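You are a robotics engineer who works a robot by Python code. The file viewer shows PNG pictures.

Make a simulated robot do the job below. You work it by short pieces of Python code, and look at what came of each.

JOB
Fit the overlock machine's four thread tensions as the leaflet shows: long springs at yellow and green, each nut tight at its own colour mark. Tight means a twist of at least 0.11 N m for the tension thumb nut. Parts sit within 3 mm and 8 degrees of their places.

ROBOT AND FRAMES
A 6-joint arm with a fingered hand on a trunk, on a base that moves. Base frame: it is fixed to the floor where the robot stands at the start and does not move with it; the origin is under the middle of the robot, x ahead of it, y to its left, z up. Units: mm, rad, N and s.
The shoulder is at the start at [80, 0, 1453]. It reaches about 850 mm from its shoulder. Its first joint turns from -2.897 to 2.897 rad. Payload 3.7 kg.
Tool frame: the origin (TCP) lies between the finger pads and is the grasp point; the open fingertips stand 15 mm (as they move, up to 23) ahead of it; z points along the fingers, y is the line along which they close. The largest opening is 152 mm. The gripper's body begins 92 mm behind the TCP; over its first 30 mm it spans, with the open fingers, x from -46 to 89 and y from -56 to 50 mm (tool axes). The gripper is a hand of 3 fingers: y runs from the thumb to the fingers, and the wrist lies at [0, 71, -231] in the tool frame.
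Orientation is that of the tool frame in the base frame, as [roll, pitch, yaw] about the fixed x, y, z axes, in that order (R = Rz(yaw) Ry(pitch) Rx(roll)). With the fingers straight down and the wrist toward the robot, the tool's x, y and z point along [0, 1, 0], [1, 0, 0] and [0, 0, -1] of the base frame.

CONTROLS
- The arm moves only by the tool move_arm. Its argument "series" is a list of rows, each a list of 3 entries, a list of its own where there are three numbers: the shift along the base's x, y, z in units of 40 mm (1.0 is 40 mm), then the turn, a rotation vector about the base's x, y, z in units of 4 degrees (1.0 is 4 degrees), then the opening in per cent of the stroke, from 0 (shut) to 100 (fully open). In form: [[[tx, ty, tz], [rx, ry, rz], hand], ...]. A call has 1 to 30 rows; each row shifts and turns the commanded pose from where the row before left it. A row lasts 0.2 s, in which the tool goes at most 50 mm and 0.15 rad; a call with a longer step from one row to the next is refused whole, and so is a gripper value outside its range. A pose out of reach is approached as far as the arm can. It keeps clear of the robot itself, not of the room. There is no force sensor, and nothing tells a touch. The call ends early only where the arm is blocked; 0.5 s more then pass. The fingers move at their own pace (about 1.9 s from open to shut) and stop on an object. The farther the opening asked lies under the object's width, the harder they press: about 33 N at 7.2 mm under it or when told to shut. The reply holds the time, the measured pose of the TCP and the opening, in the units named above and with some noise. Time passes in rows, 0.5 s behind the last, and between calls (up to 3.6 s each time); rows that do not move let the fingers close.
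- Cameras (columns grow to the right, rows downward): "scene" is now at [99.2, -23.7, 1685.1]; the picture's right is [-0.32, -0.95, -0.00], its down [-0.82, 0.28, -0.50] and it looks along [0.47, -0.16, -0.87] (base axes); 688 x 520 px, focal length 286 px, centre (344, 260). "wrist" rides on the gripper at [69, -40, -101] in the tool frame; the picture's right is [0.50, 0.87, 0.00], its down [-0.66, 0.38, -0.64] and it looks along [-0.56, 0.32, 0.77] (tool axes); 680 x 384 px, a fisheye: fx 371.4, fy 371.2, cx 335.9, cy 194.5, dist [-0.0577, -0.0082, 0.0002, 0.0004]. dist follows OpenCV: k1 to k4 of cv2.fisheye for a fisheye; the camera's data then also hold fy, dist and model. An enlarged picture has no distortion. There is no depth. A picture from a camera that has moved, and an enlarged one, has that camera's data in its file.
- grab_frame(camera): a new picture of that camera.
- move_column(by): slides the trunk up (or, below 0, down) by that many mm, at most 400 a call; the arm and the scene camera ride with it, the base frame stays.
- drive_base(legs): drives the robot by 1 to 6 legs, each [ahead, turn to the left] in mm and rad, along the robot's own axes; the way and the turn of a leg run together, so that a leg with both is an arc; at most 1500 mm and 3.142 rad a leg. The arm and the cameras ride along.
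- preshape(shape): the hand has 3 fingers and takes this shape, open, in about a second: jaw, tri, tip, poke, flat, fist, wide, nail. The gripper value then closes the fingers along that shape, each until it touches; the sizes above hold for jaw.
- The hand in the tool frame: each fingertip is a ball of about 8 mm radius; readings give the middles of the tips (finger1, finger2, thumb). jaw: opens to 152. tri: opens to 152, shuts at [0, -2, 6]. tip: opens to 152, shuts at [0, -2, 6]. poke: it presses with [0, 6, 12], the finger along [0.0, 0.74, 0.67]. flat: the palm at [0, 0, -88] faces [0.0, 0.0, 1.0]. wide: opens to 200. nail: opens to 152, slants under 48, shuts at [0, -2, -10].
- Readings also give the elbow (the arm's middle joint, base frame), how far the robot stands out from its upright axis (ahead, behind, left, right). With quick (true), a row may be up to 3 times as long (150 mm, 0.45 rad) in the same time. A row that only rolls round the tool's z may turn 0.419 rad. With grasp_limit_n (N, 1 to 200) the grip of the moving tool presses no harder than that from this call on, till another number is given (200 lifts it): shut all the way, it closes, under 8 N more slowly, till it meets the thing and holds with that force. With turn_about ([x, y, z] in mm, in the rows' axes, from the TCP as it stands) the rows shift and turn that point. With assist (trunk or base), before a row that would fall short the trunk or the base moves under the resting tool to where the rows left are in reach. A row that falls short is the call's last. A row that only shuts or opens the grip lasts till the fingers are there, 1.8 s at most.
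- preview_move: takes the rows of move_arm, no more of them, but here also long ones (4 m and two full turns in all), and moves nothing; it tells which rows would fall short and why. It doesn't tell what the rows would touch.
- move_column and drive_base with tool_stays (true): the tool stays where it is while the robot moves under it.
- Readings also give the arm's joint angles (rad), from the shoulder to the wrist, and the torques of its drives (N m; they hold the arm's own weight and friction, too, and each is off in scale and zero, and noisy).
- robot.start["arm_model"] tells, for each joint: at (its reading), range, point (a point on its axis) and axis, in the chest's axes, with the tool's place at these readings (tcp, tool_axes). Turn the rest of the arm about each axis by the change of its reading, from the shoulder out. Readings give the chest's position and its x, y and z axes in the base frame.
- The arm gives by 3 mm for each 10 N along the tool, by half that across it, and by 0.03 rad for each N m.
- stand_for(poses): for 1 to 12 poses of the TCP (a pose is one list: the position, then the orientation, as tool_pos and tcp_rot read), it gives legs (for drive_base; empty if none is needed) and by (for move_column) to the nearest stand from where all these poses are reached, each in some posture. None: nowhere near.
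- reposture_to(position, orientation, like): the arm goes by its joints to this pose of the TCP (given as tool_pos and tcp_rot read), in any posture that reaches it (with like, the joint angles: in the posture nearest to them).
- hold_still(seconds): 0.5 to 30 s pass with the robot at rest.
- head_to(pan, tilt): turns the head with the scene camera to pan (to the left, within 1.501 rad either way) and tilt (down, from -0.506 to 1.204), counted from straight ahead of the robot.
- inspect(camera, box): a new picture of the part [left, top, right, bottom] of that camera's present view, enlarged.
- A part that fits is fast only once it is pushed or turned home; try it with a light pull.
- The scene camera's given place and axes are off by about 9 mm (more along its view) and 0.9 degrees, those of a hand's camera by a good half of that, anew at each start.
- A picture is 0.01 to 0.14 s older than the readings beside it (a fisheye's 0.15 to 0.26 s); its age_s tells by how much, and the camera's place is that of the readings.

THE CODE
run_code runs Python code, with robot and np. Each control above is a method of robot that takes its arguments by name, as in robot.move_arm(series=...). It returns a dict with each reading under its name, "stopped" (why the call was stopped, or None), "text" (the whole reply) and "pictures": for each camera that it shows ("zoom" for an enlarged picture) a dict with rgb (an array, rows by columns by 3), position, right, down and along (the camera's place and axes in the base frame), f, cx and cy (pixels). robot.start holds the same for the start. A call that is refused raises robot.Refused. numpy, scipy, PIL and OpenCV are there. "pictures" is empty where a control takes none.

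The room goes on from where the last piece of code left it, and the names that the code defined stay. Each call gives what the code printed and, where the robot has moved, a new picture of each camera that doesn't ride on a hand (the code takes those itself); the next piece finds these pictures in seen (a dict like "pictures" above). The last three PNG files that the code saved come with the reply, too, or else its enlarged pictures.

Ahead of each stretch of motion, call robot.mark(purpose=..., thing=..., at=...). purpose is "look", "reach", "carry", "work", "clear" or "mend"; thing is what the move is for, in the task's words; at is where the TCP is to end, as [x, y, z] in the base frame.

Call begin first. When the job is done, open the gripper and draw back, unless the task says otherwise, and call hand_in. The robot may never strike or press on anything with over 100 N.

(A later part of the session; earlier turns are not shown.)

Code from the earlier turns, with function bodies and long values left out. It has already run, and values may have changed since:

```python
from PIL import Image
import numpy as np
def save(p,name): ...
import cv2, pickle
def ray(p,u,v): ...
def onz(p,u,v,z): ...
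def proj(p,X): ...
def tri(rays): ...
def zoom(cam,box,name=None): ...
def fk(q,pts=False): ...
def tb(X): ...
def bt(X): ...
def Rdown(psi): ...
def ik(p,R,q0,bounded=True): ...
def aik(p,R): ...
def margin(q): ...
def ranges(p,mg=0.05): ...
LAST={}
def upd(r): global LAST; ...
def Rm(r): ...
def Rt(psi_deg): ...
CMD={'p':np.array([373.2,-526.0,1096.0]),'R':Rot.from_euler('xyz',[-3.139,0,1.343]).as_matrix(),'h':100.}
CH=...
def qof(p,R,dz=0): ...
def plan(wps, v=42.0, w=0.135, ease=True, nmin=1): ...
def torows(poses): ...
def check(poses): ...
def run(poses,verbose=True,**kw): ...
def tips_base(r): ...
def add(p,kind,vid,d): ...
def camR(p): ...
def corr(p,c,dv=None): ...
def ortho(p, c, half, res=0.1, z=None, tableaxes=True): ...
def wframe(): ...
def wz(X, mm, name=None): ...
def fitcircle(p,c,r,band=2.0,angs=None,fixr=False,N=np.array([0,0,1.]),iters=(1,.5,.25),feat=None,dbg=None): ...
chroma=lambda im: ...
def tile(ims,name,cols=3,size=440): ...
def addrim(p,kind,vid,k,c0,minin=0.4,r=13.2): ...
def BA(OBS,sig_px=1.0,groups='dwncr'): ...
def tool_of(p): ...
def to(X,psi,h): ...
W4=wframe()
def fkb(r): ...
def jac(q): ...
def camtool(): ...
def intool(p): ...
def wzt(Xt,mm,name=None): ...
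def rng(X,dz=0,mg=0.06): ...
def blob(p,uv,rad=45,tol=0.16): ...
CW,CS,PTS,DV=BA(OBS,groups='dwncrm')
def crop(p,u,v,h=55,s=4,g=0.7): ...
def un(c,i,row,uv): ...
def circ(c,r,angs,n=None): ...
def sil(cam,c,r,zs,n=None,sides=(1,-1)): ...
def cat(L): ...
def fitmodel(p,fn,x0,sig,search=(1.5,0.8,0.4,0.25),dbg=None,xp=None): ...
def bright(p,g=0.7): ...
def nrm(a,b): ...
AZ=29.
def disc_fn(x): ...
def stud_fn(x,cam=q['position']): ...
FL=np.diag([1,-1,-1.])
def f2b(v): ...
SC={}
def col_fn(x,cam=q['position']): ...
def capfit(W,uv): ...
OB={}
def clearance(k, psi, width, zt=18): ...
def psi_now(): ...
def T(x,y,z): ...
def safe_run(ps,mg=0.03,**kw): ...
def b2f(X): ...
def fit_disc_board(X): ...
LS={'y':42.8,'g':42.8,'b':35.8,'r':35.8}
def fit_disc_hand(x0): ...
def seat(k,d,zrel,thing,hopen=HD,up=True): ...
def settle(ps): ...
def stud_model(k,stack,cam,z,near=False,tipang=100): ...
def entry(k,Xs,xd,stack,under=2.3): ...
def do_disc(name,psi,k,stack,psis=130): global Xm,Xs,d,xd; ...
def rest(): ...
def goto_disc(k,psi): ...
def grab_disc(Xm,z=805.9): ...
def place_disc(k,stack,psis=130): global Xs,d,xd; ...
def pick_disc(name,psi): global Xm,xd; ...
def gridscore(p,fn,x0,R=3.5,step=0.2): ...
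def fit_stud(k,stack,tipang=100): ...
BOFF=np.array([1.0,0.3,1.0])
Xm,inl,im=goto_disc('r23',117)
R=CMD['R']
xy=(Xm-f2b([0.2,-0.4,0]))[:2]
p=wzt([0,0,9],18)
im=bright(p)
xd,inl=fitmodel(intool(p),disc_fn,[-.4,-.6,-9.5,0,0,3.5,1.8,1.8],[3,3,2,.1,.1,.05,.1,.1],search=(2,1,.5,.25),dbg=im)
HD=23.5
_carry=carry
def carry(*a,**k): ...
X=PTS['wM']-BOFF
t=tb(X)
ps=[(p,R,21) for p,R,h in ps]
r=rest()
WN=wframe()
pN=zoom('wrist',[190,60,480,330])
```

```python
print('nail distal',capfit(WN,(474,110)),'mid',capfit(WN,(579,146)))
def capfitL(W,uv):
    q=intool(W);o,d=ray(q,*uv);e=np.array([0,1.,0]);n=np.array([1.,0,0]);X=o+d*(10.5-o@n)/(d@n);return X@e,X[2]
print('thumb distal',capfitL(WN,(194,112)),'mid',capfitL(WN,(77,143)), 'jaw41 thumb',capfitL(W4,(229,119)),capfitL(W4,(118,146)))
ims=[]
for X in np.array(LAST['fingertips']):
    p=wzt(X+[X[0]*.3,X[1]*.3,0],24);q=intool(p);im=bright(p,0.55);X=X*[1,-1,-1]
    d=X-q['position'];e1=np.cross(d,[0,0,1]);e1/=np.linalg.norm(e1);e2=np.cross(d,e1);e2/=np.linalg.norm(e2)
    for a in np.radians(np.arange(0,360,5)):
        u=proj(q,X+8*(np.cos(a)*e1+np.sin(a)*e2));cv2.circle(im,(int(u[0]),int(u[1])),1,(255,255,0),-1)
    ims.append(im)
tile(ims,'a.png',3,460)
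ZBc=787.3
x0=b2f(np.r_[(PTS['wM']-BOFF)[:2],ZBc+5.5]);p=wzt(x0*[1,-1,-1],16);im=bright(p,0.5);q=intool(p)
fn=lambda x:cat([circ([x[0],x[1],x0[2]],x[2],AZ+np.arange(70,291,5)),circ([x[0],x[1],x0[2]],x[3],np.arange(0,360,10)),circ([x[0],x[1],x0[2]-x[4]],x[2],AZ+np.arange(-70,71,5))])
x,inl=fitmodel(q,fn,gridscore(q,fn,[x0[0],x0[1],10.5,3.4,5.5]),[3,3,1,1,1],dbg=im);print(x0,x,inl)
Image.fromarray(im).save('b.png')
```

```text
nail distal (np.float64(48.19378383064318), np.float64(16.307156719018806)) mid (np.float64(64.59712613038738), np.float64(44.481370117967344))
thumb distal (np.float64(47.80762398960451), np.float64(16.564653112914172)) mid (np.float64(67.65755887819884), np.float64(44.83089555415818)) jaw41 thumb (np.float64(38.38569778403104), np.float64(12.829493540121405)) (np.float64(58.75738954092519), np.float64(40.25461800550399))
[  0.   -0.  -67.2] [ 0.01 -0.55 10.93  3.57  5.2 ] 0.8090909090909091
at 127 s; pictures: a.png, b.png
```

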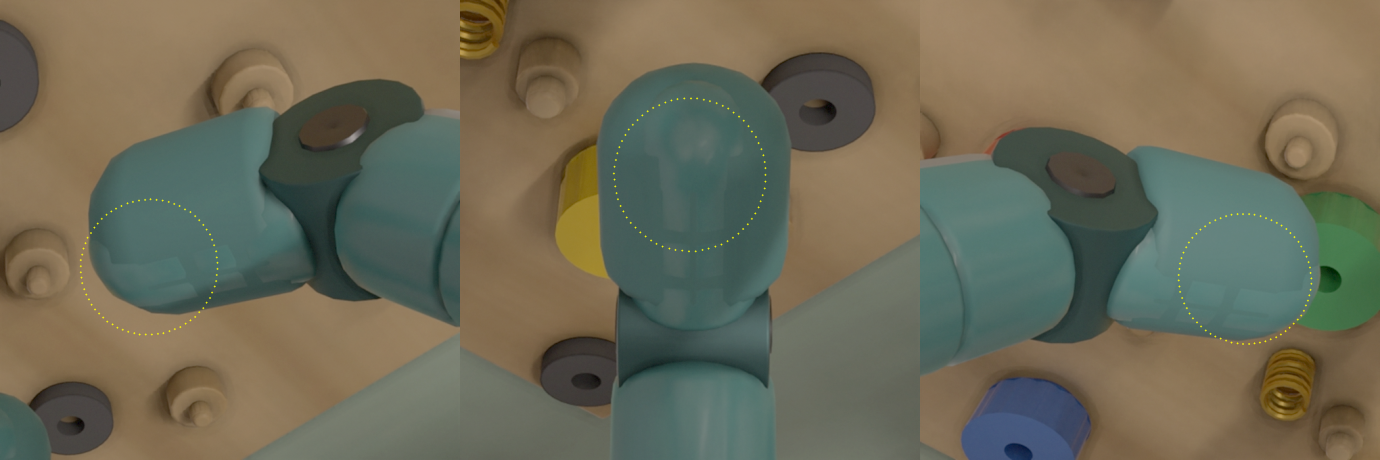

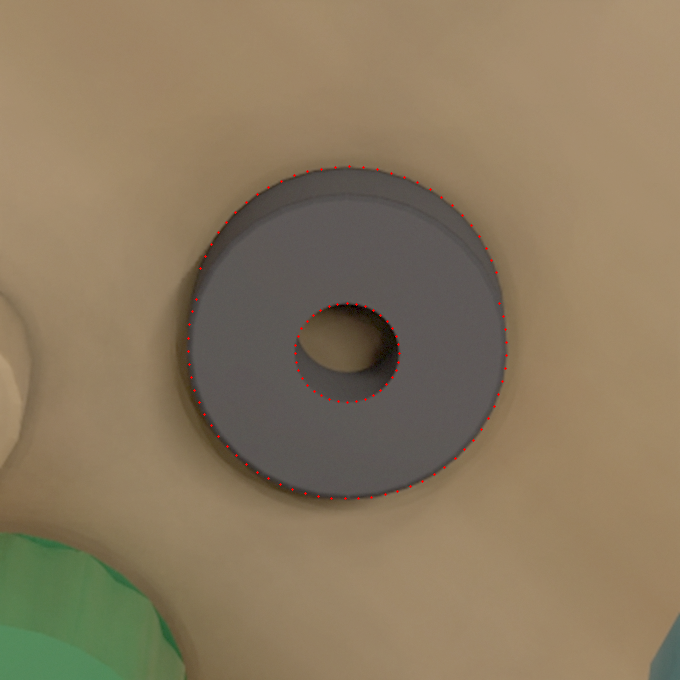

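```python
def cyl_edges(cam,c,r,h,top=True):
    az=np.degrees(np.arctan2(cam[1]-c[1],cam[0]-c[0]));c=np.array(c,float)
    return cat([circ(c+[0,0,h],r,az+np.arange(80,281,8)),circ(c,r,az+np.arange(-80,81,8))])
def fit_cyl(k,r,h,mm=None,sig=(3,3,.5,1.5),z0=0):
    X=bt(OB[k][0])-BOFF;x0=b2f(np.r_[X[:2],ZBc]);p=wzt((x0+[0,0,h/2])*[1,-1,-1],mm or r+h/2+6);im=bright(p,0.55);q=intool(p);cam=q['position']
    fn=lambda x:cyl_edges(cam,[x[0],x[1],x0[2]+z0],x[2],x[3]-z0)
    x,inl=fitmodel(q,fn,gridscore(q,fn,[x0[0],x0[1],r,h],R=2.5),sig,dbg=im);Xm=tb(CMD['p']+f2b([x[0],x[1],x0[2]]))
    print(k,Xm[:2],'d',Xm[:2]-tb(X)[:2],'r,h',x[2:],round(inl,2));return im
ims=[fit_cyl('p21',7,8),fit_cyl('p22',7,8),fit_cyl('r23',7,8),fit_cyl('p20',7,8),fit_cyl('p11',5.5,8),fit_cyl('bA',5.7,14)]
tile(ims,'a.png',3,440)
```

```text
p21 [ 604.05 -118.81] d [-0.06  0.74] r,h [6.94 8.  ] 0.77
p22 [ 604.85 -176.88] d [-0.15  1.08] r,h [6.94 7.49] 0.91
r23 [ 547.31 -177.33] d [-0.59  0.78] r,h [6.97 7.46] 0.91
p20 [603.58 -60.53] d [0.15 1.17] r,h [7.06 7.31] 0.7
p11 [ 661.3 -118.4] d [0.13 0.98] r,h [5.75 8.23] 0.72
bA [ 656.72 -139.46] d [1.5  0.97] r,h [ 5.96 11.29] 0.79
at 127 s; pictures: a.png
```

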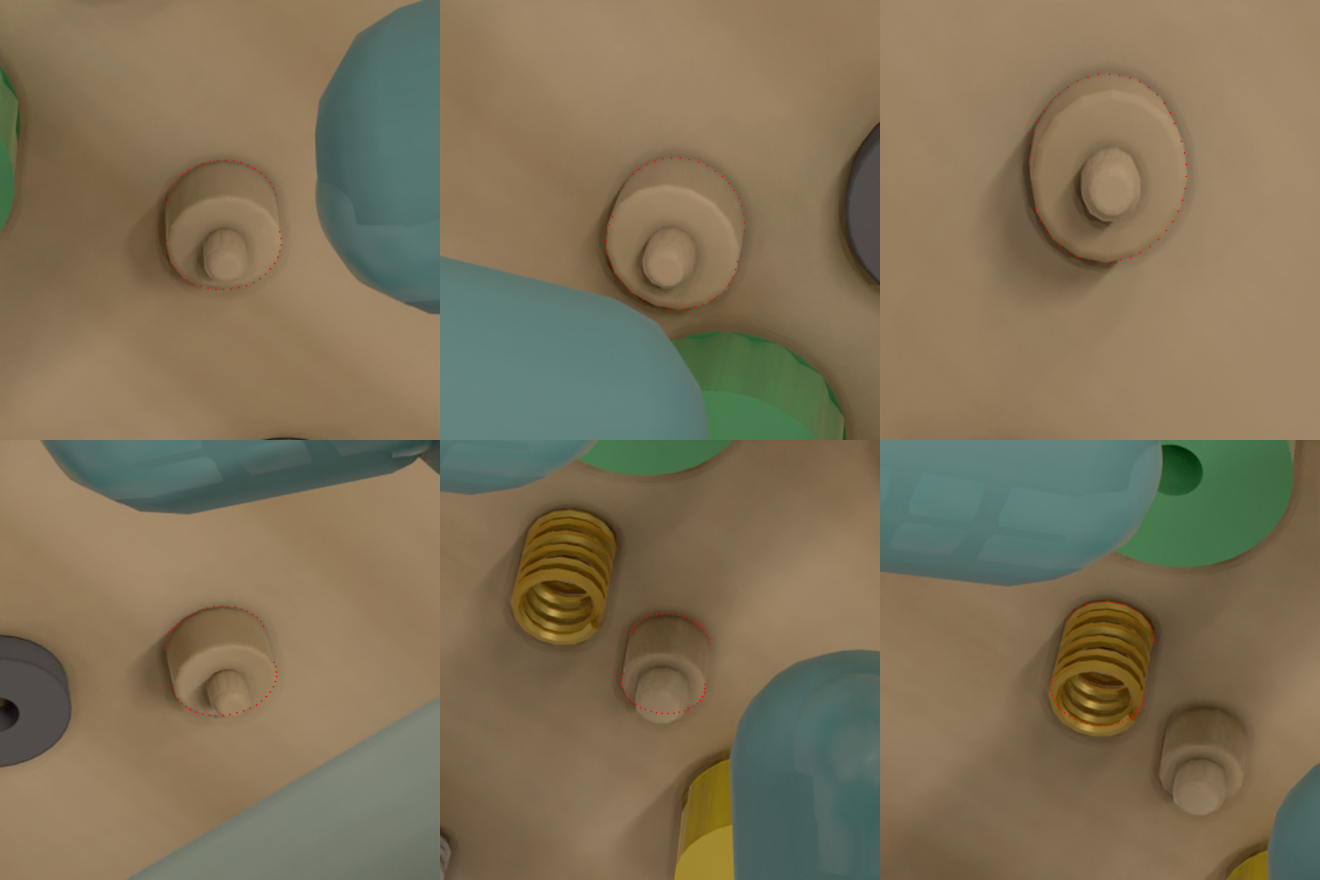

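```python
def column(by):
    t0=LAST['trunk travel left (down, up)'][1];z0=LAST['tool_pos'][2]
    r=upd(robot.move_column(by=float(by)));dz=t0-r['trunk travel left (down, up)'][1]
    CMD['p']=CMD['p']+[0,0,by];CH['p']=np.array(r['chest position']);CH['R']=np.array(r['chest axes']).T
    print('column',by,'travel',dz,'tool dz',round(r['tool_pos'][2]-z0,1),'err',np.array(r['tool_pos'])-CMD['p'],'chest',CH['p'],r['stopped']);return r
BOFF=np.array([0.8,-0.5,1.0])
def fit_washer(Xxy,mm=16):
    x0=b2f(np.r_[Xxy[:2],ZBc+5.5]);wframe();p=wzt(x0*[1,-1,-1],mm);im=bright(p,0.5);q=intool(p)
    fn=lambda x:cat([circ(x[:3],11,AZ+np.arange(70,291,5)),circ(x[:3],3.55,np.arange(0,360,10)),circ(x[:3]-[0,0,5.3],11,AZ+np.arange(-70,71,5))])
    x,inl=fitmodel(q,fn,gridscore(q,fn,x0),[3,3,1],search=(.8,.4,.25),dbg=im);print('washer',x,'expected',x0,'inl',round(inl,2));return CMD['p']+f2b(x),inl,im
Xm=CMD['p']+f2b([0.01,-0.55,-67.2]);print(tb(Xm))
column(-45)
safe_run([(np.r_[Xm[:2],z],Rt(103),19) for z in (811,809)]);rest()
Xm,inl,im=fit_washer(Xm);print(LAST['fingertips'],LAST['gripper_width'])
tile([im,bright(zoom('wrist',[170,50,500,330]))],'a.png',2,680)
```

```text
[ 582.04 -157.97  792.8 ]
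column -45 travel -45.0 tool dz -46.2 err [1.43 0.42 0.2 ] chest [  69.7   -7.8 1408. ] None
t 129.0 tcp(table) [ 582.36 -156.9   810.7 ] err [0.56 0.97 1.7 ] mrad [4.6  0.98 1.76] w 28.2 chest [  69.9   -7.9 1408. ] stopped None
washer [  0.03  -0.18 -17.15] expected [  0.    0.  -16.2] inl 0.83
[[19.9, 11.2, -10.0], [-20.4, 11.2, -10.2], [-0.2, -22.4, -9.6]] 28.6
at 130 s; pictures: scene, a.png
```

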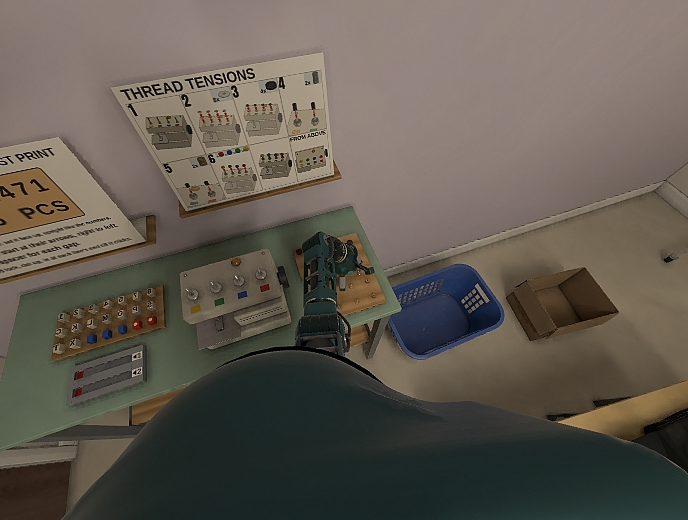

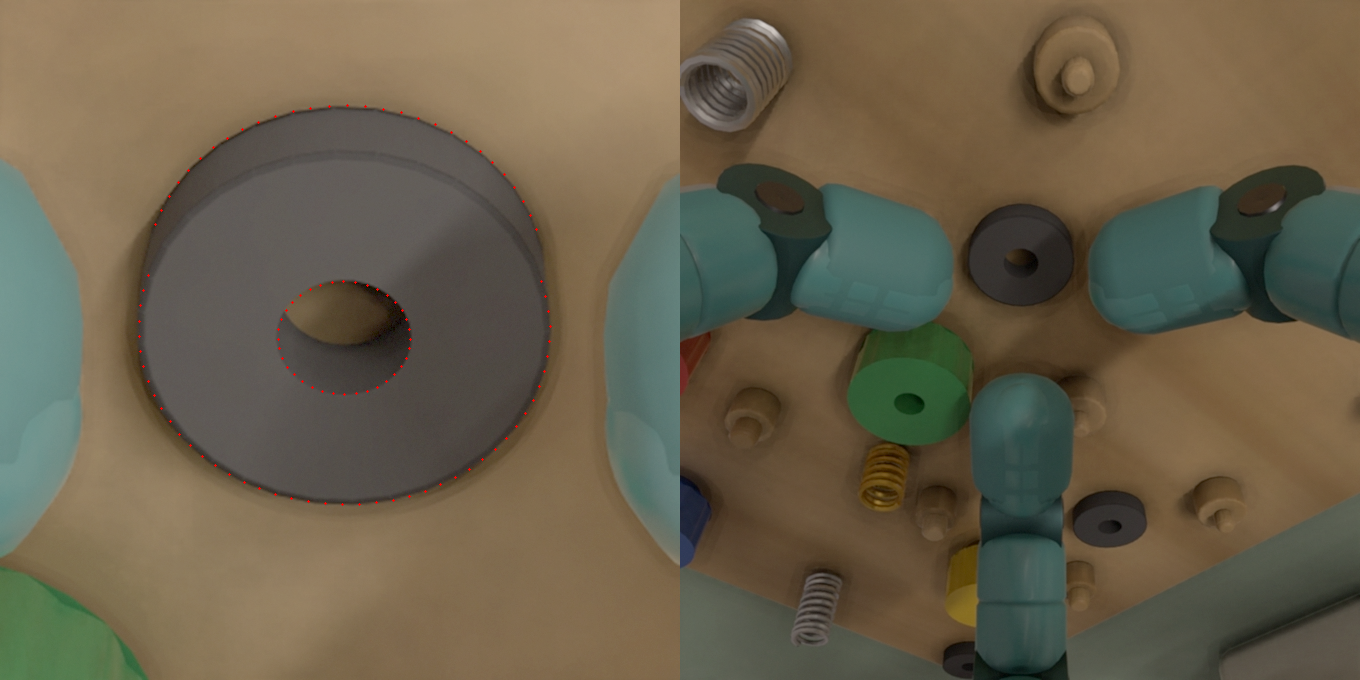

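```python
xy=(Xm-f2b([-0.2,-0.3,0]))[:2];R=CMD['R'];print(LAST['joint torques'])
r=safe_run([(np.r_[xy,z],R,19) for z in (802,795,790,787.5)]);r=rest();print(r['joint torques'],r['fingertips'],np.array(r['tool_pos'])-CMD['p'])
X2,inl,im=fit_washer(Xm)
tile([im,bright(zoom('wrist',[170,70,500,350]))],'a.png',2,680)
```

```text
[1.28, 12.09, 1.83, 6.1, -0.55, 0.3, 0.31]
t 130.7 tcp(table) [ 583.62 -157.43  790.3 ] err [1.89 0.29 2.8 ] mrad [ 2.59 -1.01  3.77] w 28.9 chest [  68.8   -7.3 1408.5] stopped None
[1.09, 11.37, 1.96, 5.27, -0.3, 0.52, 0.41] [[19.9, 11.2, -10.0], [-20.4, 11.2, -10.2], [-0.8, -21.4, -10.6]] [1.89 0.29 2.8 ]
washer [-0.51 -0.36  2.77] expected [-0.2 -0.3  5.3] inl 0.95
at 131 s; pictures: scene, a.png
```

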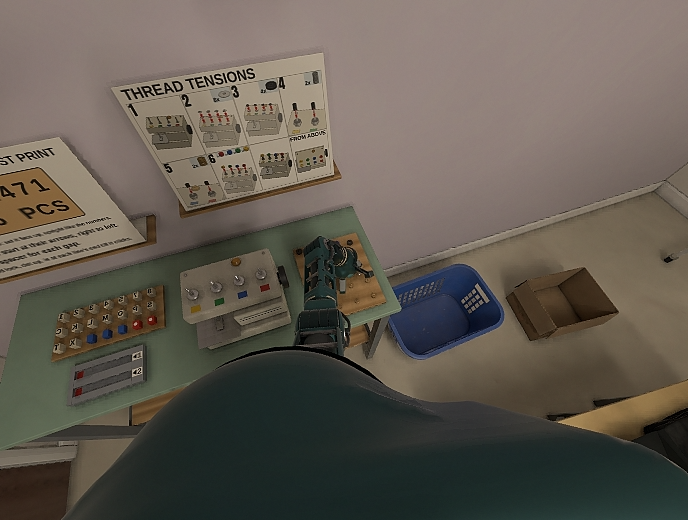

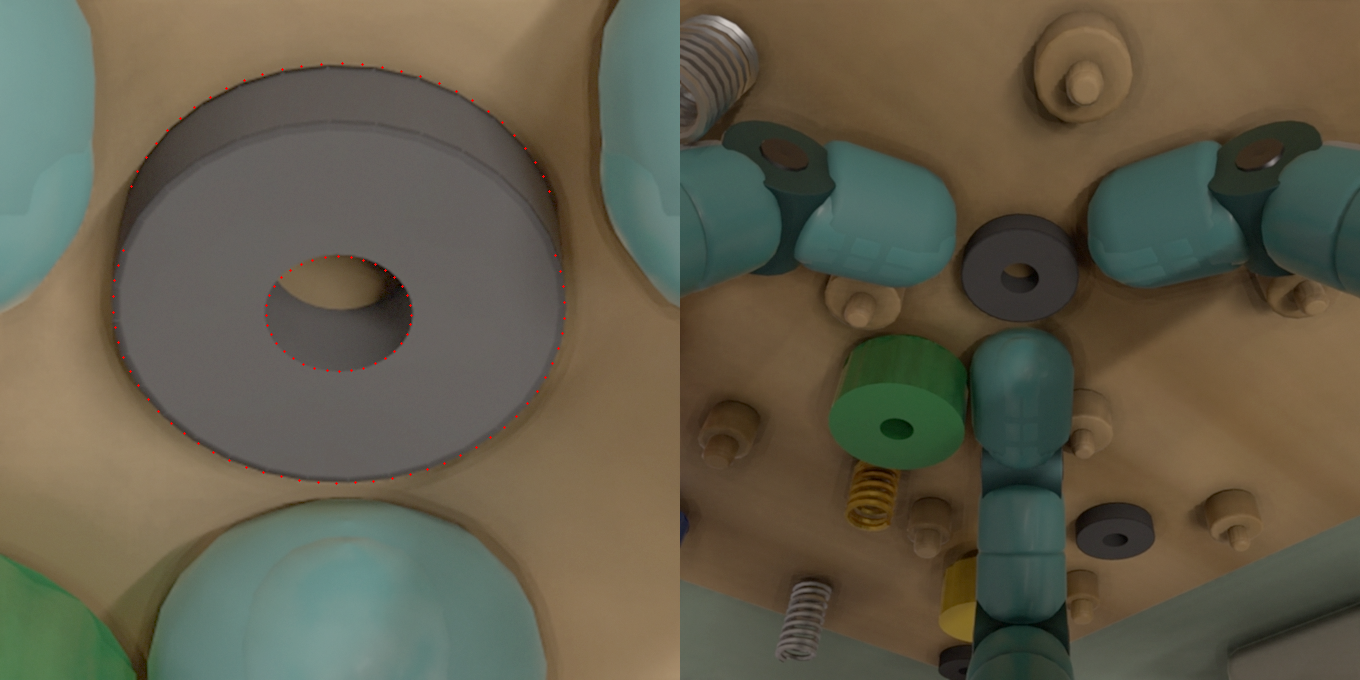

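```python
def washer_fn(x):
    c=x[:3];n=nrm(x[3],x[4])
    return cat([circ(c,11,np.r_[np.arange(135,172,3),np.arange(248,285,3)],n),circ(c,3.55,np.arange(0,360,8),n),circ(c-n*5.3,11,AZ+np.arange(-24,25,3),n),circ(c-n*5.5,3.55,AZ+180+np.arange(-40,41,8),n)])
def fit_washer_hand(x0=None):
    wframe();p=wzt([0,0,-1],18);im=bright(p,0.5);q=intool(p);x0=[-.4,-.5,2.7,0,0] if x0 is None else x0
    x,inl=fitmodel(q,washer_fn,gridscore(q,washer_fn,np.array(x0,float),R=2),[3,3,1.5,.15,.15],search=(1.2,.6,.3,.25),dbg=im);print('in hand',x[:3],x[3:5]*57.3,'inl',round(inl,2));return x,inl,im
P=CMD['p']+[0,0,0.5]
r=safe_run([(P,R,0)]*4,grasp_limit_n=5);print(r['fingertips'])
xw,inl,im=fit_washer_hand()
robot.mark(purpose='carry',thing='black washer',at=[float(a) for a in SC['r'][:2]]+[962.])
r=safe_run([(P+[0,0,z],R,0) for z in (5,13,21,28,29)]);print(r['fingertips'])
xw,inl,im2=fit_washer_hand(xw)
tile([im,im2],'a.png',2,680)
```

```text
t 132.3 tcp(table) [ 583.   -157.88  789.5 ] err [ 1.19 -0.01  1.5 ] mrad [ 4.59 -2.01  4.95] w 17.9 chest [  68.8   -7.6 1409.5] stopped None
[[15.5, 7.1, -9.4], [-14.4, 7.6, -10.4], [0.2, -16.8, -10.8]]
in hand [-1.06 -1.36  1.08] [2.52 1.12] inl 0.83
t 133.5 tcp(table) [ 582.53 -157.17  817.6 ] err [0.89 0.79 0.6 ] mrad [3.6  1.99 3.76] w 17.9 chest [  69.    -7.8 1409.5] stopped None
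[[14.1, 8.3, -11.5], [-14.4, 7.6, -10.4], [0.2, -16.8, -10.8]]
in hand [-1.12 -0.95  1.58] [2.46 1.  ] inl 0.88
at 134 s; pictures: scene, a.png
```

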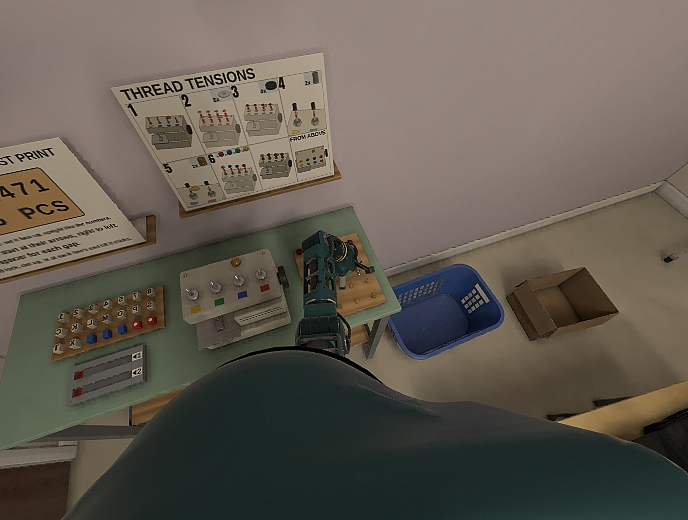

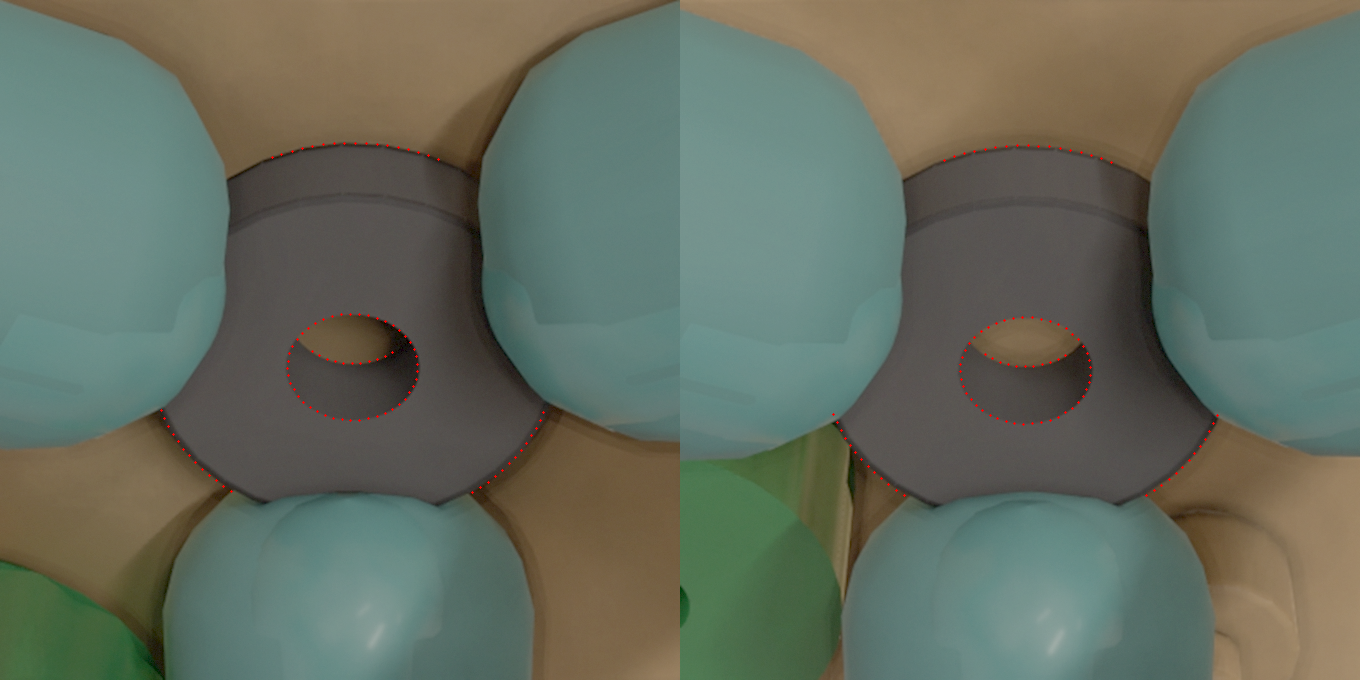

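```python
def washer_fn(x):
    c=x[:3];n=nrm(x[3],x[4])
    return cat([circ(c-n*.2,11,np.r_[np.arange(138,170,3),np.arange(250,283,3)],n),circ(c,3.5,np.arange(0,360,8),n),circ(c-n*5.0,11,AZ+np.arange(-24,25,3),n),circ(c-n*5.0,3.5,AZ+180+np.arange(-40,41,8),n)])
def fit_washer_hand(x0=None):
    wframe();p=wzt([0,0,-1],18);im=bright(p,0.5);q=intool(p);x0=[-.4,-.5,2.4,0,0] if x0 is None else x0
    x,inl=fitmodel(q,washer_fn,gridscore(q,washer_fn,np.array(x0,float),R=2),[3,3,0.3,.15,.15],search=(1.2,.6,.3,.25),dbg=im,xp=[-.4,-.5,2.4,0,0]);print('in hand',x[:3],x[3:5]*57.3,'inl',round(inl,2),'w',LAST['gripper_width']);return x,inl,im
xw,inl,im=fit_washer_hand()
def over(k,xh,psi,zh,vias):
    tg=np.r_[(SC[k]-Rt(psi)@FL@np.array([xh[0],xh[1],0]))[:2],zh];h=CMD['h']
    ps=plan([(T(*v[:3]),Rt(v[3]),h) for v in vias]+[(tg,Rt(psi),h)],v=46,ease=False)
    last=ps[-1];a=ps[-2][0];return ps[:-1]+[(last[0]+f*(a-last[0]),last[1],h) for f in (0.4,0.1,0)]
ps=over('r',xw,132,SC['r'][2]+27,[(582,-135,890,112),(580,-50,995,126),(580,35,1014,132)]);print(check(ps))
safe_run(ps);rest()
xw,i1,im1=fit_washer_hand(xw);Xs,i2,im2=fit_stud('r','disc2');tile([im1,im2],'a.png',2,680)
```

```text
in hand [-0.42 -0.64  2.47] [0.39 1.12] inl 0.82 w 17.9
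[0.71, 0.6, 0.5, 0.4, 0.31, 0.26, 0.22, 0.2, 0.19, 0.19]
t 136.0 tcp(table) [ 583.51   74.73 1014.4 ] err [1.35 1.52 0.  ] mrad [6.17 4.53 1.8 ] w 17.9 chest [  69.    -7.6 1409.5] stopped None
in hand [-0.25  0.31  1.68] [ 1.94 -1.26] inl 0.83 w 17.8
stud r [ 0.48 -0.16  0.    0.  ] inl 0.78 vs known [-0.56 -0.85  0.  ]
at 136 s; pictures: scene, a.png
```

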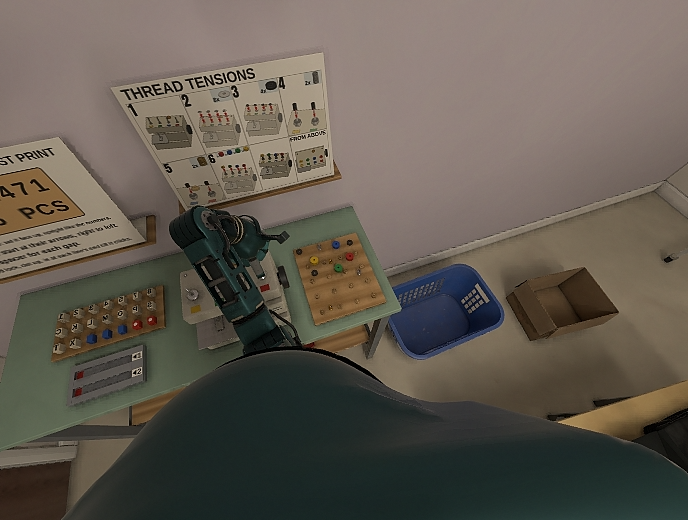

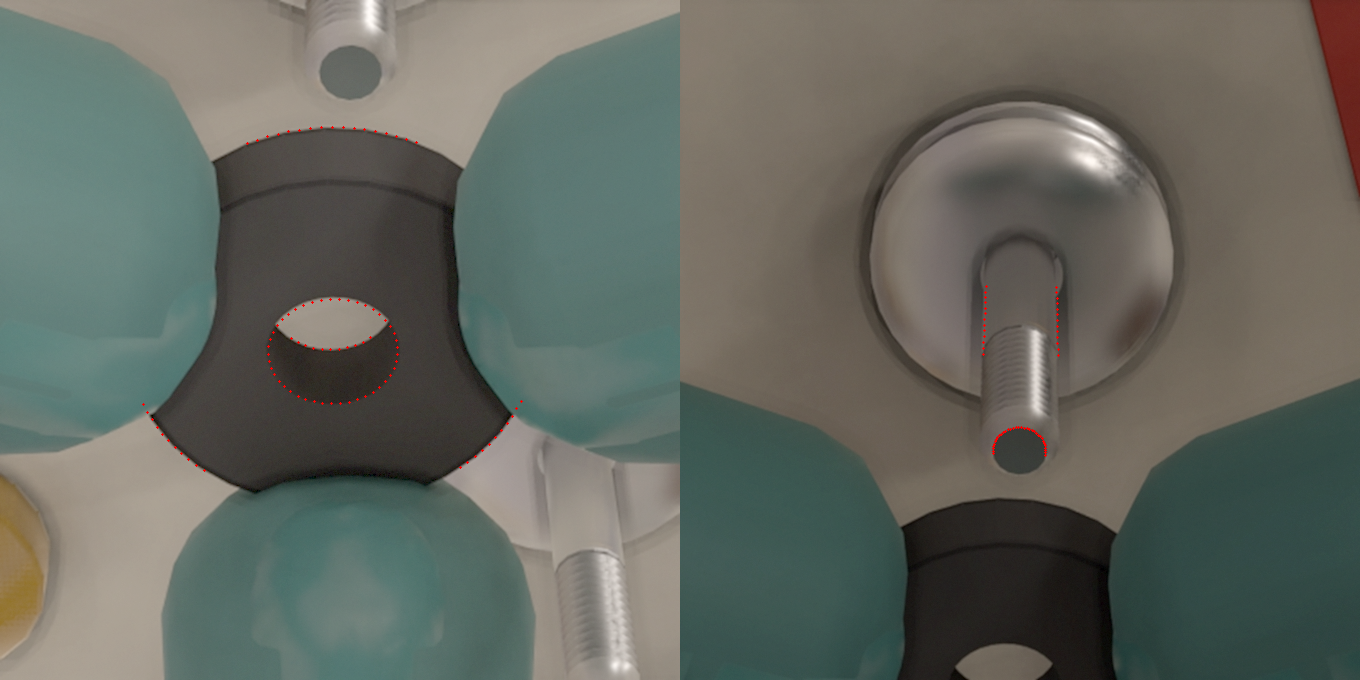

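```python
HW=20.
def entry_w(k,Xs,xw):
    zb=xw[2]-5.0;tg=Xs-f2b([xw[0],xw[1],zb]);R=CMD['R']
    safe_run([(np.r_[tg[:2],tg[2]+dz],R,0) for dz in (12,4,1.3,0.9,0.8)],verbose=False)
    xw2,i1,im1=fit_washer_hand(xw)
    x0=b2f(Xs);p=wzt((x0-[0,0,12])*[1,-1,-1],24);q=intool(p);im=bright(p,.6);L=LS[k];cam=q['position']
    def fn(x):
        c=np.array([x[0],x[1],x0[2]])
        return cat([circ(c,1.95,AZ+180+np.arange(-50,51,5)),circ(c+[x[2],x[3],-L+5.4],13,AZ+np.arange(-45,46,5)),sil(cam,c,3,np.arange(-L+8,-20,1.))])
    x,inl=fitmodel(q,fn,np.r_[x0[:2],0,0],[3,3,.3,.3],search=(1.2,.7,.4,.25),dbg=im)
    d=x[:2]-xw2[:2];print('entry offset',d,'inl',round(inl,2));return d,inl,[im1,im],xw2
d,inl,ims,xw=entry_w('r',Xs,xw);tile(ims,'a.png',2,680)
```

```text
in hand [-0.06 -0.17  1.46] [ 0.49 -0.78] inl 0.92 w 17.3
entry offset [-0.71  0.3 ] inl 0.64
at 138 s; pictures: scene, a.png
```

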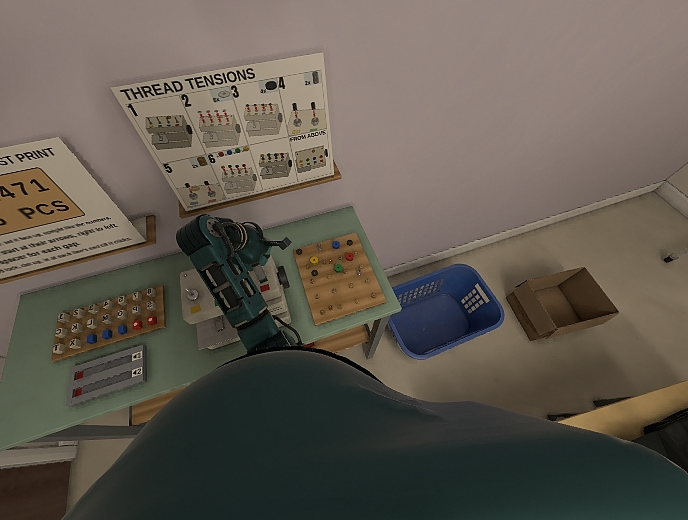

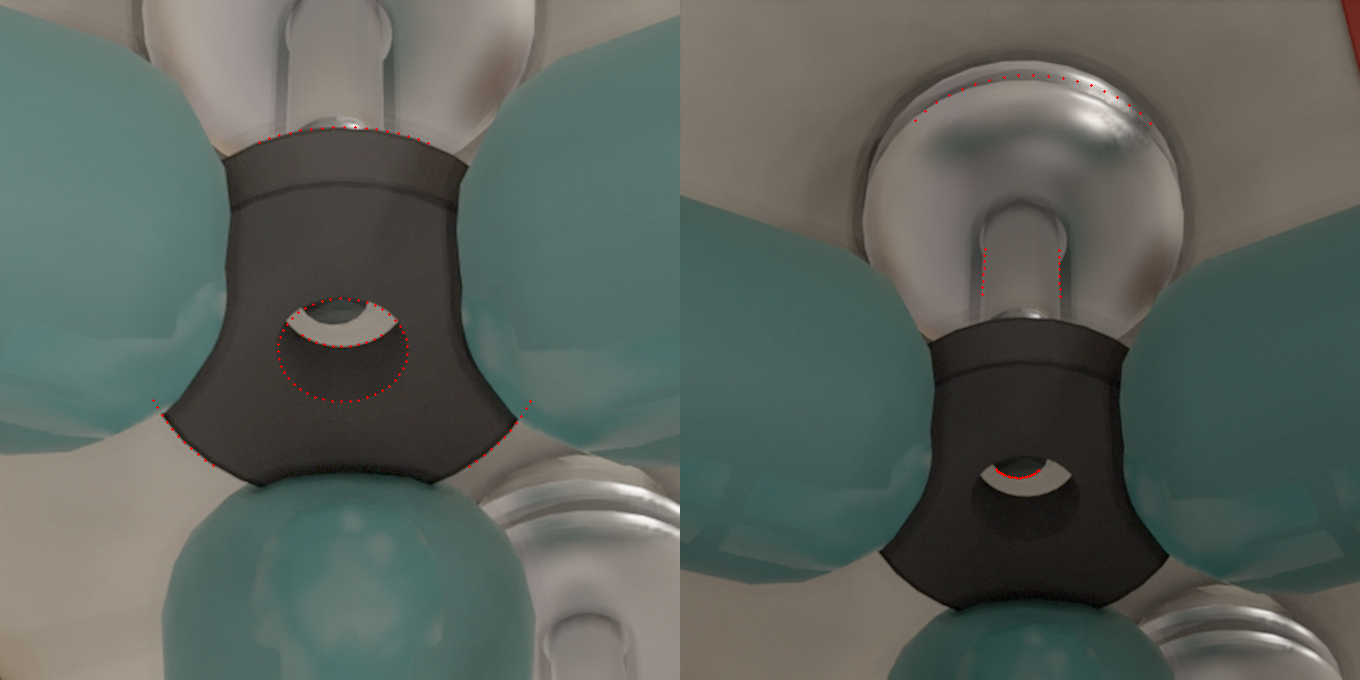

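```python
def seat2(k,d,zrel,thing,hopen,zu,zc=0):
    xy=CMD['p'][:2]+f2b([d[0],d[1],0])[:2];z0=CMD['p'][2];R=CMD['R']
    n=max(1,int(np.ceil((z0-7-zrel)/9)));zs=[z0-1,z0-3.5,z0-7]+list(np.linspace(z0-7,zrel,n+1)[1:])
    r=safe_run([(np.r_[xy,z],R,0) for z in zs]);wframe();a=bright(wzt([0,0,zc],25),.6)
    robot.mark(purpose='clear',thing=thing,at=[float(xy[0]),float(xy[1]),float(zu)])
    r=safe_run([(np.r_[xy,zrel],R,hopen)]*2+[(np.r_[xy,z],R,hopen) for z in (zrel+7,(zrel+7+zu)/2,zu-3,zu)])
    wframe();b=bright(wzt([0,0,zu-968],28),.6);return [a,b]
ims=seat2('r',d,963.8,'black washer',HW,1008);tile(ims,'a.png',2,680)
```

```text
t 139.7 tcp(table) [584.04  73.31 965.4 ] err [ 1.65 -0.12  1.6 ] mrad [6.17 4.53 1.8 ] w 17.0 chest [  68.9   -7.8 1409.5] stopped None
t 142.1 tcp(table) [ 584.24   75.1  1007.7 ] err [ 2.25  1.58 -0.3 ] mrad [6.17 4.53 1.8 ] w 28.7 chest [  69.    -7.7 1409.5] stopped None
at 142 s; pictures: scene, a.png
```

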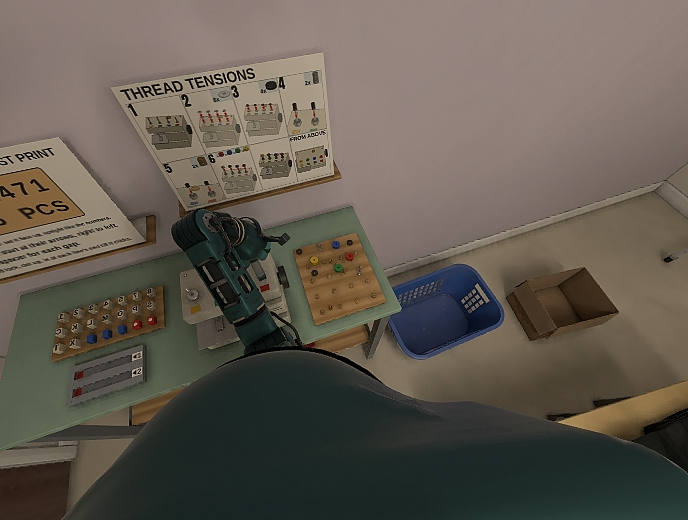

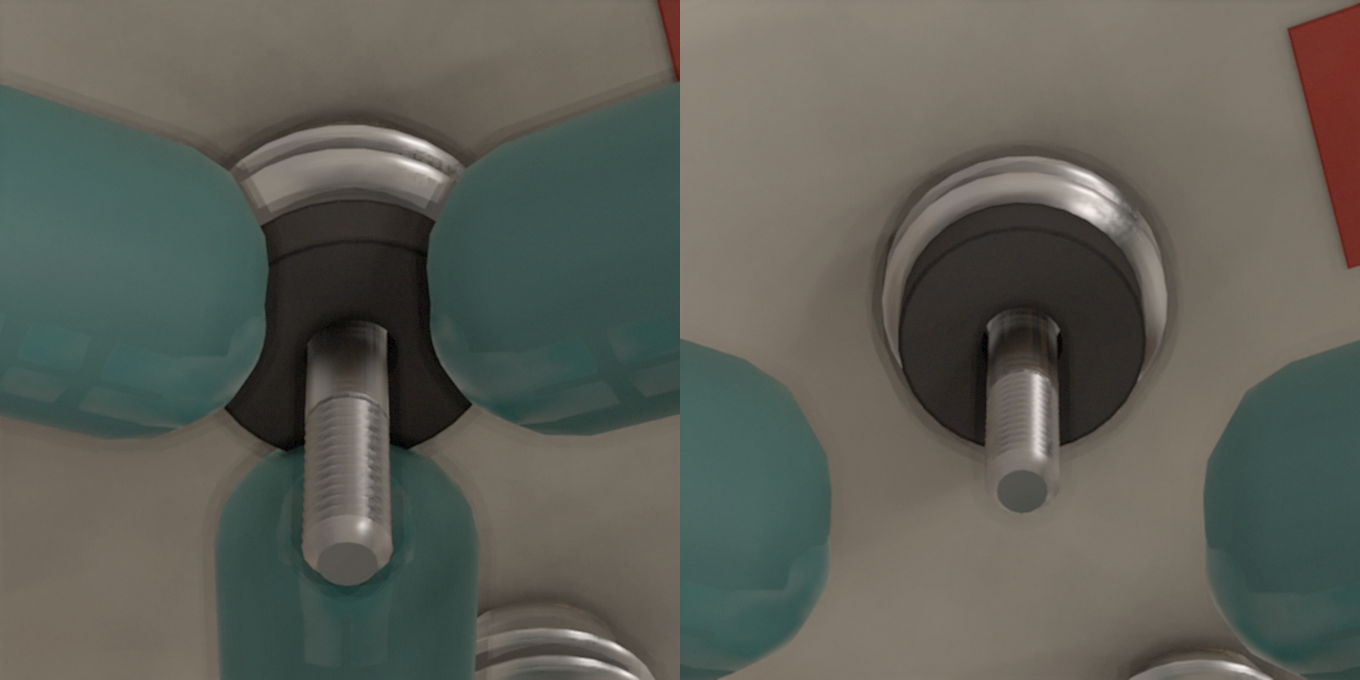

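```python
SC['r'][:2]=(CMD['p']+f2b(xw[:3]))[:2]
# obstacle list in commanded table coordinates: (xy, r, top)
def obstacles(skip=()):
    L=[]
    for k,(o,ro,h) in OB.items():
        if k in skip or k in GONE: continue
        c=tb(bt(o)-BOFF)[:2]
        if k[:2]=='p1':L+=[(k,c,5.7,8.2),(k,c,3.1,15)]
        elif k[0] in 'pr':L+=[(k,c,7,7.8),(k,c,2.7,12.7)]
        elif k[0]=='w':L+=[(k,c,11,5.3)]
        else:L+=[(k,c,ro+.3,h)]
    return L
GONE={'wM'}
def finger_pts(shape,width,zt):
    # surface samples (radial, lateral, height over board)
    rt=width/2+8.5
    if shape=='nail': ch=[(rt+.7,7.3,10),(rt+22.7,16.5,9.7),(rt*.65+48,44.5,11.5)]
    else: ch=[(rt+1.5,-8.4,10.3),(rt+15,11.5,9.7),(rt*.65+38.5,41,11.5)]
    P=[]
    for (a,b) in zip(ch[:-1],ch[1:]):
        for t in np.linspace(0,1,8):
            r_,z,R_=np.array(a)*(1-t)+np.array(b)*t
            box=(b is ch[1] and t>0.7) or (a is ch[1] and t<0.3)
            for l in np.linspace(-10.5,10.5,11):
                Rl=R_ if box else R_*(1-(abs(l)/10.6)**2.5)**(1/2.5)
                for an in np.radians(np.arange(150,391,15)):P.append((r_+Rl*np.cos(an),l,z+zt+Rl*np.sin(an)))
    return np.array(P)
def clear2(c,psi,FP,OBL):
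    best=(99,None)
    for a in np.radians([psi-60,psi+60,psi+180]):
        e=np.array([np.cos(a),np.sin(a)]);XY=c+FP[:,:1]*e+FP[:,1:2]*np.array([-e[1],e[0]])
        for k,o,ro,h in OBL:
            if np.linalg.norm(o-c)>95:continue
            dx=np.linalg.norm(XY-o,axis=1)-ro;dz=FP[:,2]-h
            d=np.where((dx<0)&(dz<0),np.maximum(dx,dz),np.hypot(np.maximum(dx,0),np.maximum(dz,0))).min()
            if d<best[0]:best=(d,k)
    return best
def maxchest(X,psi,mg=0.08):
    for cz in range(1450,1000,-10):
        if margin(qof(bt(X),Rt(psi),cz-CH['p'][2]))>mg:return cz
for k in ['wFL','wFR','wML']:
    c=tb(bt(OB[k][0])-BOFF)[:2];OBL=obstacles([k]);print(k,c)
    FP=finger_pts('nail',28.6,2.7)
    print('  centred',[(p,round(clear2(c,p,FP,OBL)[0],1),clear2(c,p,FP,OBL)[1],maxchest((*c,787),p)) for p in range(70,160,10)])
    if k=='wFL':continue
    for s in (4,7):
        FP=finger_pts('nail',28.6+1.7*s,2.7);res=[]
        for p in range(80,150,3):
            b=max((clear2(c+s*np.array([np.cos(a),np.sin(a)]),p,FP,OBL)[0],round(np.degrees(a))) for a in np.radians(np.arange(0,360,20)));res.append((p,round(b[0],1),b[1]))
        print('  offset',s,[x for x in res if x[1]>-0.6])
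```

```text
wFL [729.88 -46.37]
  centred [(70, np.float64(7.1), 'sA', None), (80, np.float64(7.3), 'sA', 1110), (90, np.float64(7.0), 'sA', 1160), (100, np.float64(8.8), 'sA', 1210), (110, np.float64(14.9), 'p10', 1240), (120, np.float64(10.3), 'p10', 1260), (130, np.float64(7.3), 'ny', 1280), (140, np.float64(0.7), 'ny', 1300), (150, np.float64(0.4), 'ny', 1310)]
wFR [ 711.5  -228.32]
  centred [(70, np.float64(9.2), 'nb', None), (80, np.float64(0.1), 'nr', 1060), (90, np.float64(-3.0), 'nr', 1140), (100, np.float64(-2.8), 'nr', 1190), (110, np.float64(-2.9), 'nr', 1220), (120, np.float64(-2.0), 'p13', 1240), (130, np.float64(-6.2), 'nb', 1260), (140, np.float64(-9.6), 'nb', 1270), (150, np.float64(-9.2), 'nb', None)]
  offset 4 [(80, np.float64(3.4), 40), (83, np.float64(0.4), 40)]
  offset 7 [(80, np.float64(6.3), 40), (83, np.float64(3.1), 60), (86, np.float64(-0.1), 40)]
wML [631.19 -76.16]
  centred [(70, np.float64(-6.0), 'ny', 1330), (80, np.float64(-4.8), 'p20', 1350), (90, np.float64(-5.1), 'p20', 1370), (100, np.float64(-4.8), 'p20', 1390), (110, np.float64(-3.6), 'p20', 1400), (120, np.float64(-2.2), 'p11', 1410), (130, np.float64(-2.5), 'p11', 1420), (140, np.float64(-5.8), 'ny', 1430), (150, np.float64(-11.9), 'ny', 1440)]
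  offset 4 []
  offset 7 [(113, np.float64(-0.1), 220), (116, np.float64(-0.1), 200)]
at 142 s; pictures: none, as the robot has not moved
```

```python
def best_offset(k,psis,ss,c=None):
    c=tb(bt(OB[k][0])-BOFF)[:2] if c is None else c;OBL=obstacles([k]);res=[];FPs={}
    for p in psis:
        for s in ss:
            for a in np.radians(np.arange(0,360,10)):
                o=s*np.array([np.cos(a),np.sin(a)])
                need=0
                for f in np.radians([p-60,p+60,p+180]):
                    e=np.array([np.cos(f),np.sin(f)]);rad=-o@e;lat=abs(o@[-e[1],e[0]])
                    need=max(need,rad+np.sqrt(max((11+8.7+2.2)**2-lat**2,0)))
                w=round(2*(need-.7-8.5)+.49)
                if w not in FPs:FPs[w]=finger_pts('nail',w,2.7)
                cl=clear2(c+o,p,FPs[w],OBL);res.append((round(cl[0],1),p,s,round(np.degrees(a)),w,cl[1]))
    return sorted(res,reverse=True)
res=best_offset('wML',range(108,124,2),(5,7,9));
for s in (5,7,9):print([r for r in res if r[2]==s][:4])
c=tb(bt(OB['wML'][0])-BOFF)[:2];print(margin(qof(T(c[0]-6,c[1]-4,787),Rt(114))),qof(T(c[0]-6,c[1]-4,787),Rt(114)))
```

```text
[(np.float64(-0.1), 114, 5, 220, 36, 'p11'), (np.float64(-0.2), 116, 5, 210, 35, 'p11'), (np.float64(-0.2), 114, 5, 210, 35, 'p20'), (np.float64(-0.3), 116, 5, 200, 34, 'p11')]
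[(np.float64(0.2), 114, 7, 210, 38, 'p20'), (np.float64(0.1), 116, 7, 200, 36, 'p20'), (np.float64(0.1), 114, 7, 220, 39, 'p10'), (np.float64(-0.0), 114, 7, 200, 37, 'p20')]
[(np.float64(1.5), 116, 9, 200, 39, 'p11'), (np.float64(1.0), 114, 9, 200, 40, 'p20'), (np.float64(0.9), 118, 9, 190, 36, 'p20'), (np.float64(0.9), 116, 9, 210, 41, 'bA')]
0.18149664465772558 [ 0.06  0.58  0.    0.63 -0.75 -0.99 -1.69]
at 142 s; pictures: none, as the robot has not moved
```

```python
def pol(s,a): return bt([s*np.cos(np.radians(a)),s*np.sin(np.radians(a)),0])
Xw=PTS['wML']-BOFF;tg=Xw+pol(9,200);t=tb(tg);h=39/1.52
robot.mark(purpose='reach',thing='black washer',at=[float(tg[0]),float(tg[1]),788.])
ps=plan([(T(592,-30,1002),Rt(126),h),(T(t[0]-3,t[1],900),Rt(116),h),(T(t[0],t[1],830),Rt(116),h)],v=46)+[(T(t[0],t[1],z),Rt(116),h) for z in (817,812)]
ps=[(p,R,h) for p,R,_ in ps];print(check(ps));safe_run(ps);rest();print(LAST['fingertips'],LAST['gripper_width'])
Xm,inl,im=fit_washer(Xw);print(Xm-Xw)
ims=[im,bright(zoom('wrist',[130,40,540,350]))]
for k,r_,h_ in [('p20',7,7.7),('p10',5.7,8.2),('p21',7,7.7)]:ims.append(fit_cyl(k,r_,h_,sig=(3,3,.1,.3)))
tile(ims,'a.png',3,460)
```

```text
[0.22, 0.25, 0.28, 0.39, 0.51, 0.62, 0.66, 0.55, 0.47, 0.44]
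t 144.4 tcp(table) [622.28 -78.16 812.  ] err [-0.19  1.16  0.  ] mrad [6.96 3.63 2.05] w 37.6 chest [  69.    -7.8 1409.5] stopped None
[[24.1, 14.3, -9.8], [-23.8, 14.4, -9.7], [-0.3, -28.0, -9.8]] 37.6
washer [ -9.53   1.62 -19.78] expected [ -8.95   0.94 -19.2 ] inl 0.82
[ 0.71 -0.53 -0.96]
p20 [603.29 -61.42] d [-0.14 -0.55] r,h [6.94 7.97] 0.51
p10 [660.47 -61.02] d [ 0.05 -1.09] r,h [5.8  8.34] 0.64
p21 [ 603.89 -119.57] d [-0.23 -0.85] r,h [6.97 7.66] 0.94
at 145 s; pictures: scene, a.png
```

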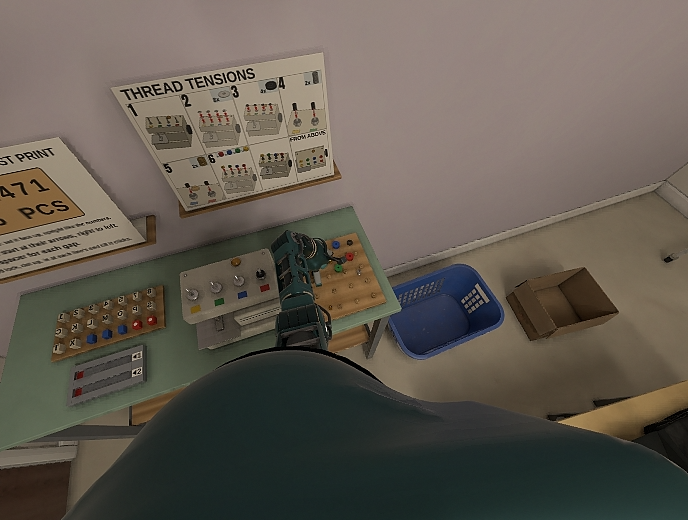

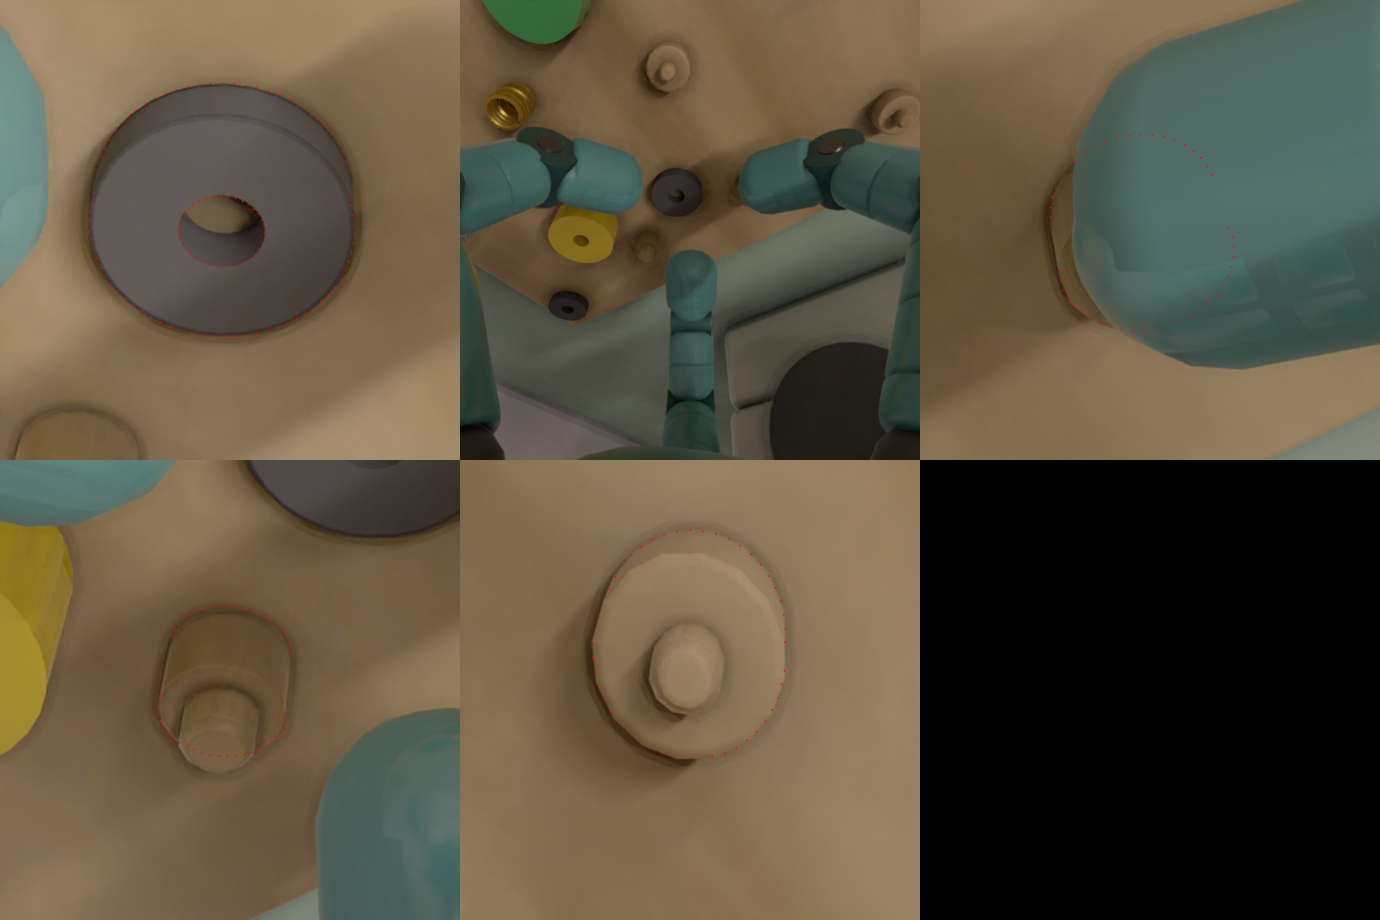

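```python
R=CMD['R'];xy=(tg+bt([0,-0.8,0]))[:2]
r=safe_run([(np.r_[xy,z],R,h) for z in (804,797,791,788)]);r=rest();print(r['joint torques'],r['fingertips'],np.array(r['tool_pos'])-CMD['p'])
X2,inl,im=fit_washer(Xm);print(tb(X2-CMD['p']))
tile([im,bright(zoom('wrist',[130,70,540,380]))],'a.png',2,680)
```

```text
t 146.0 tcp(table) [623.69 -79.37 789.6 ] err [1.09 0.43 1.6 ] mrad [3.81 3.94 2.05] w 38.3 chest [  68.3   -7.3 1409.6] stopped None
[1.34, 12.47, 1.95, 5.04, -0.35, 0.44, 0.39] [[24.1, 14.3, -9.8], [-23.5, 13.8, -10.5], [-0.3, -28.0, -9.8]] [1.09 0.43 1.5 ]
washer [-9.16  0.29  2.96] expected [-9.88  0.9   4.8 ] inl 0.93
[8.36 3.75 2.96]
at 147 s; pictures: scene, a.png
```

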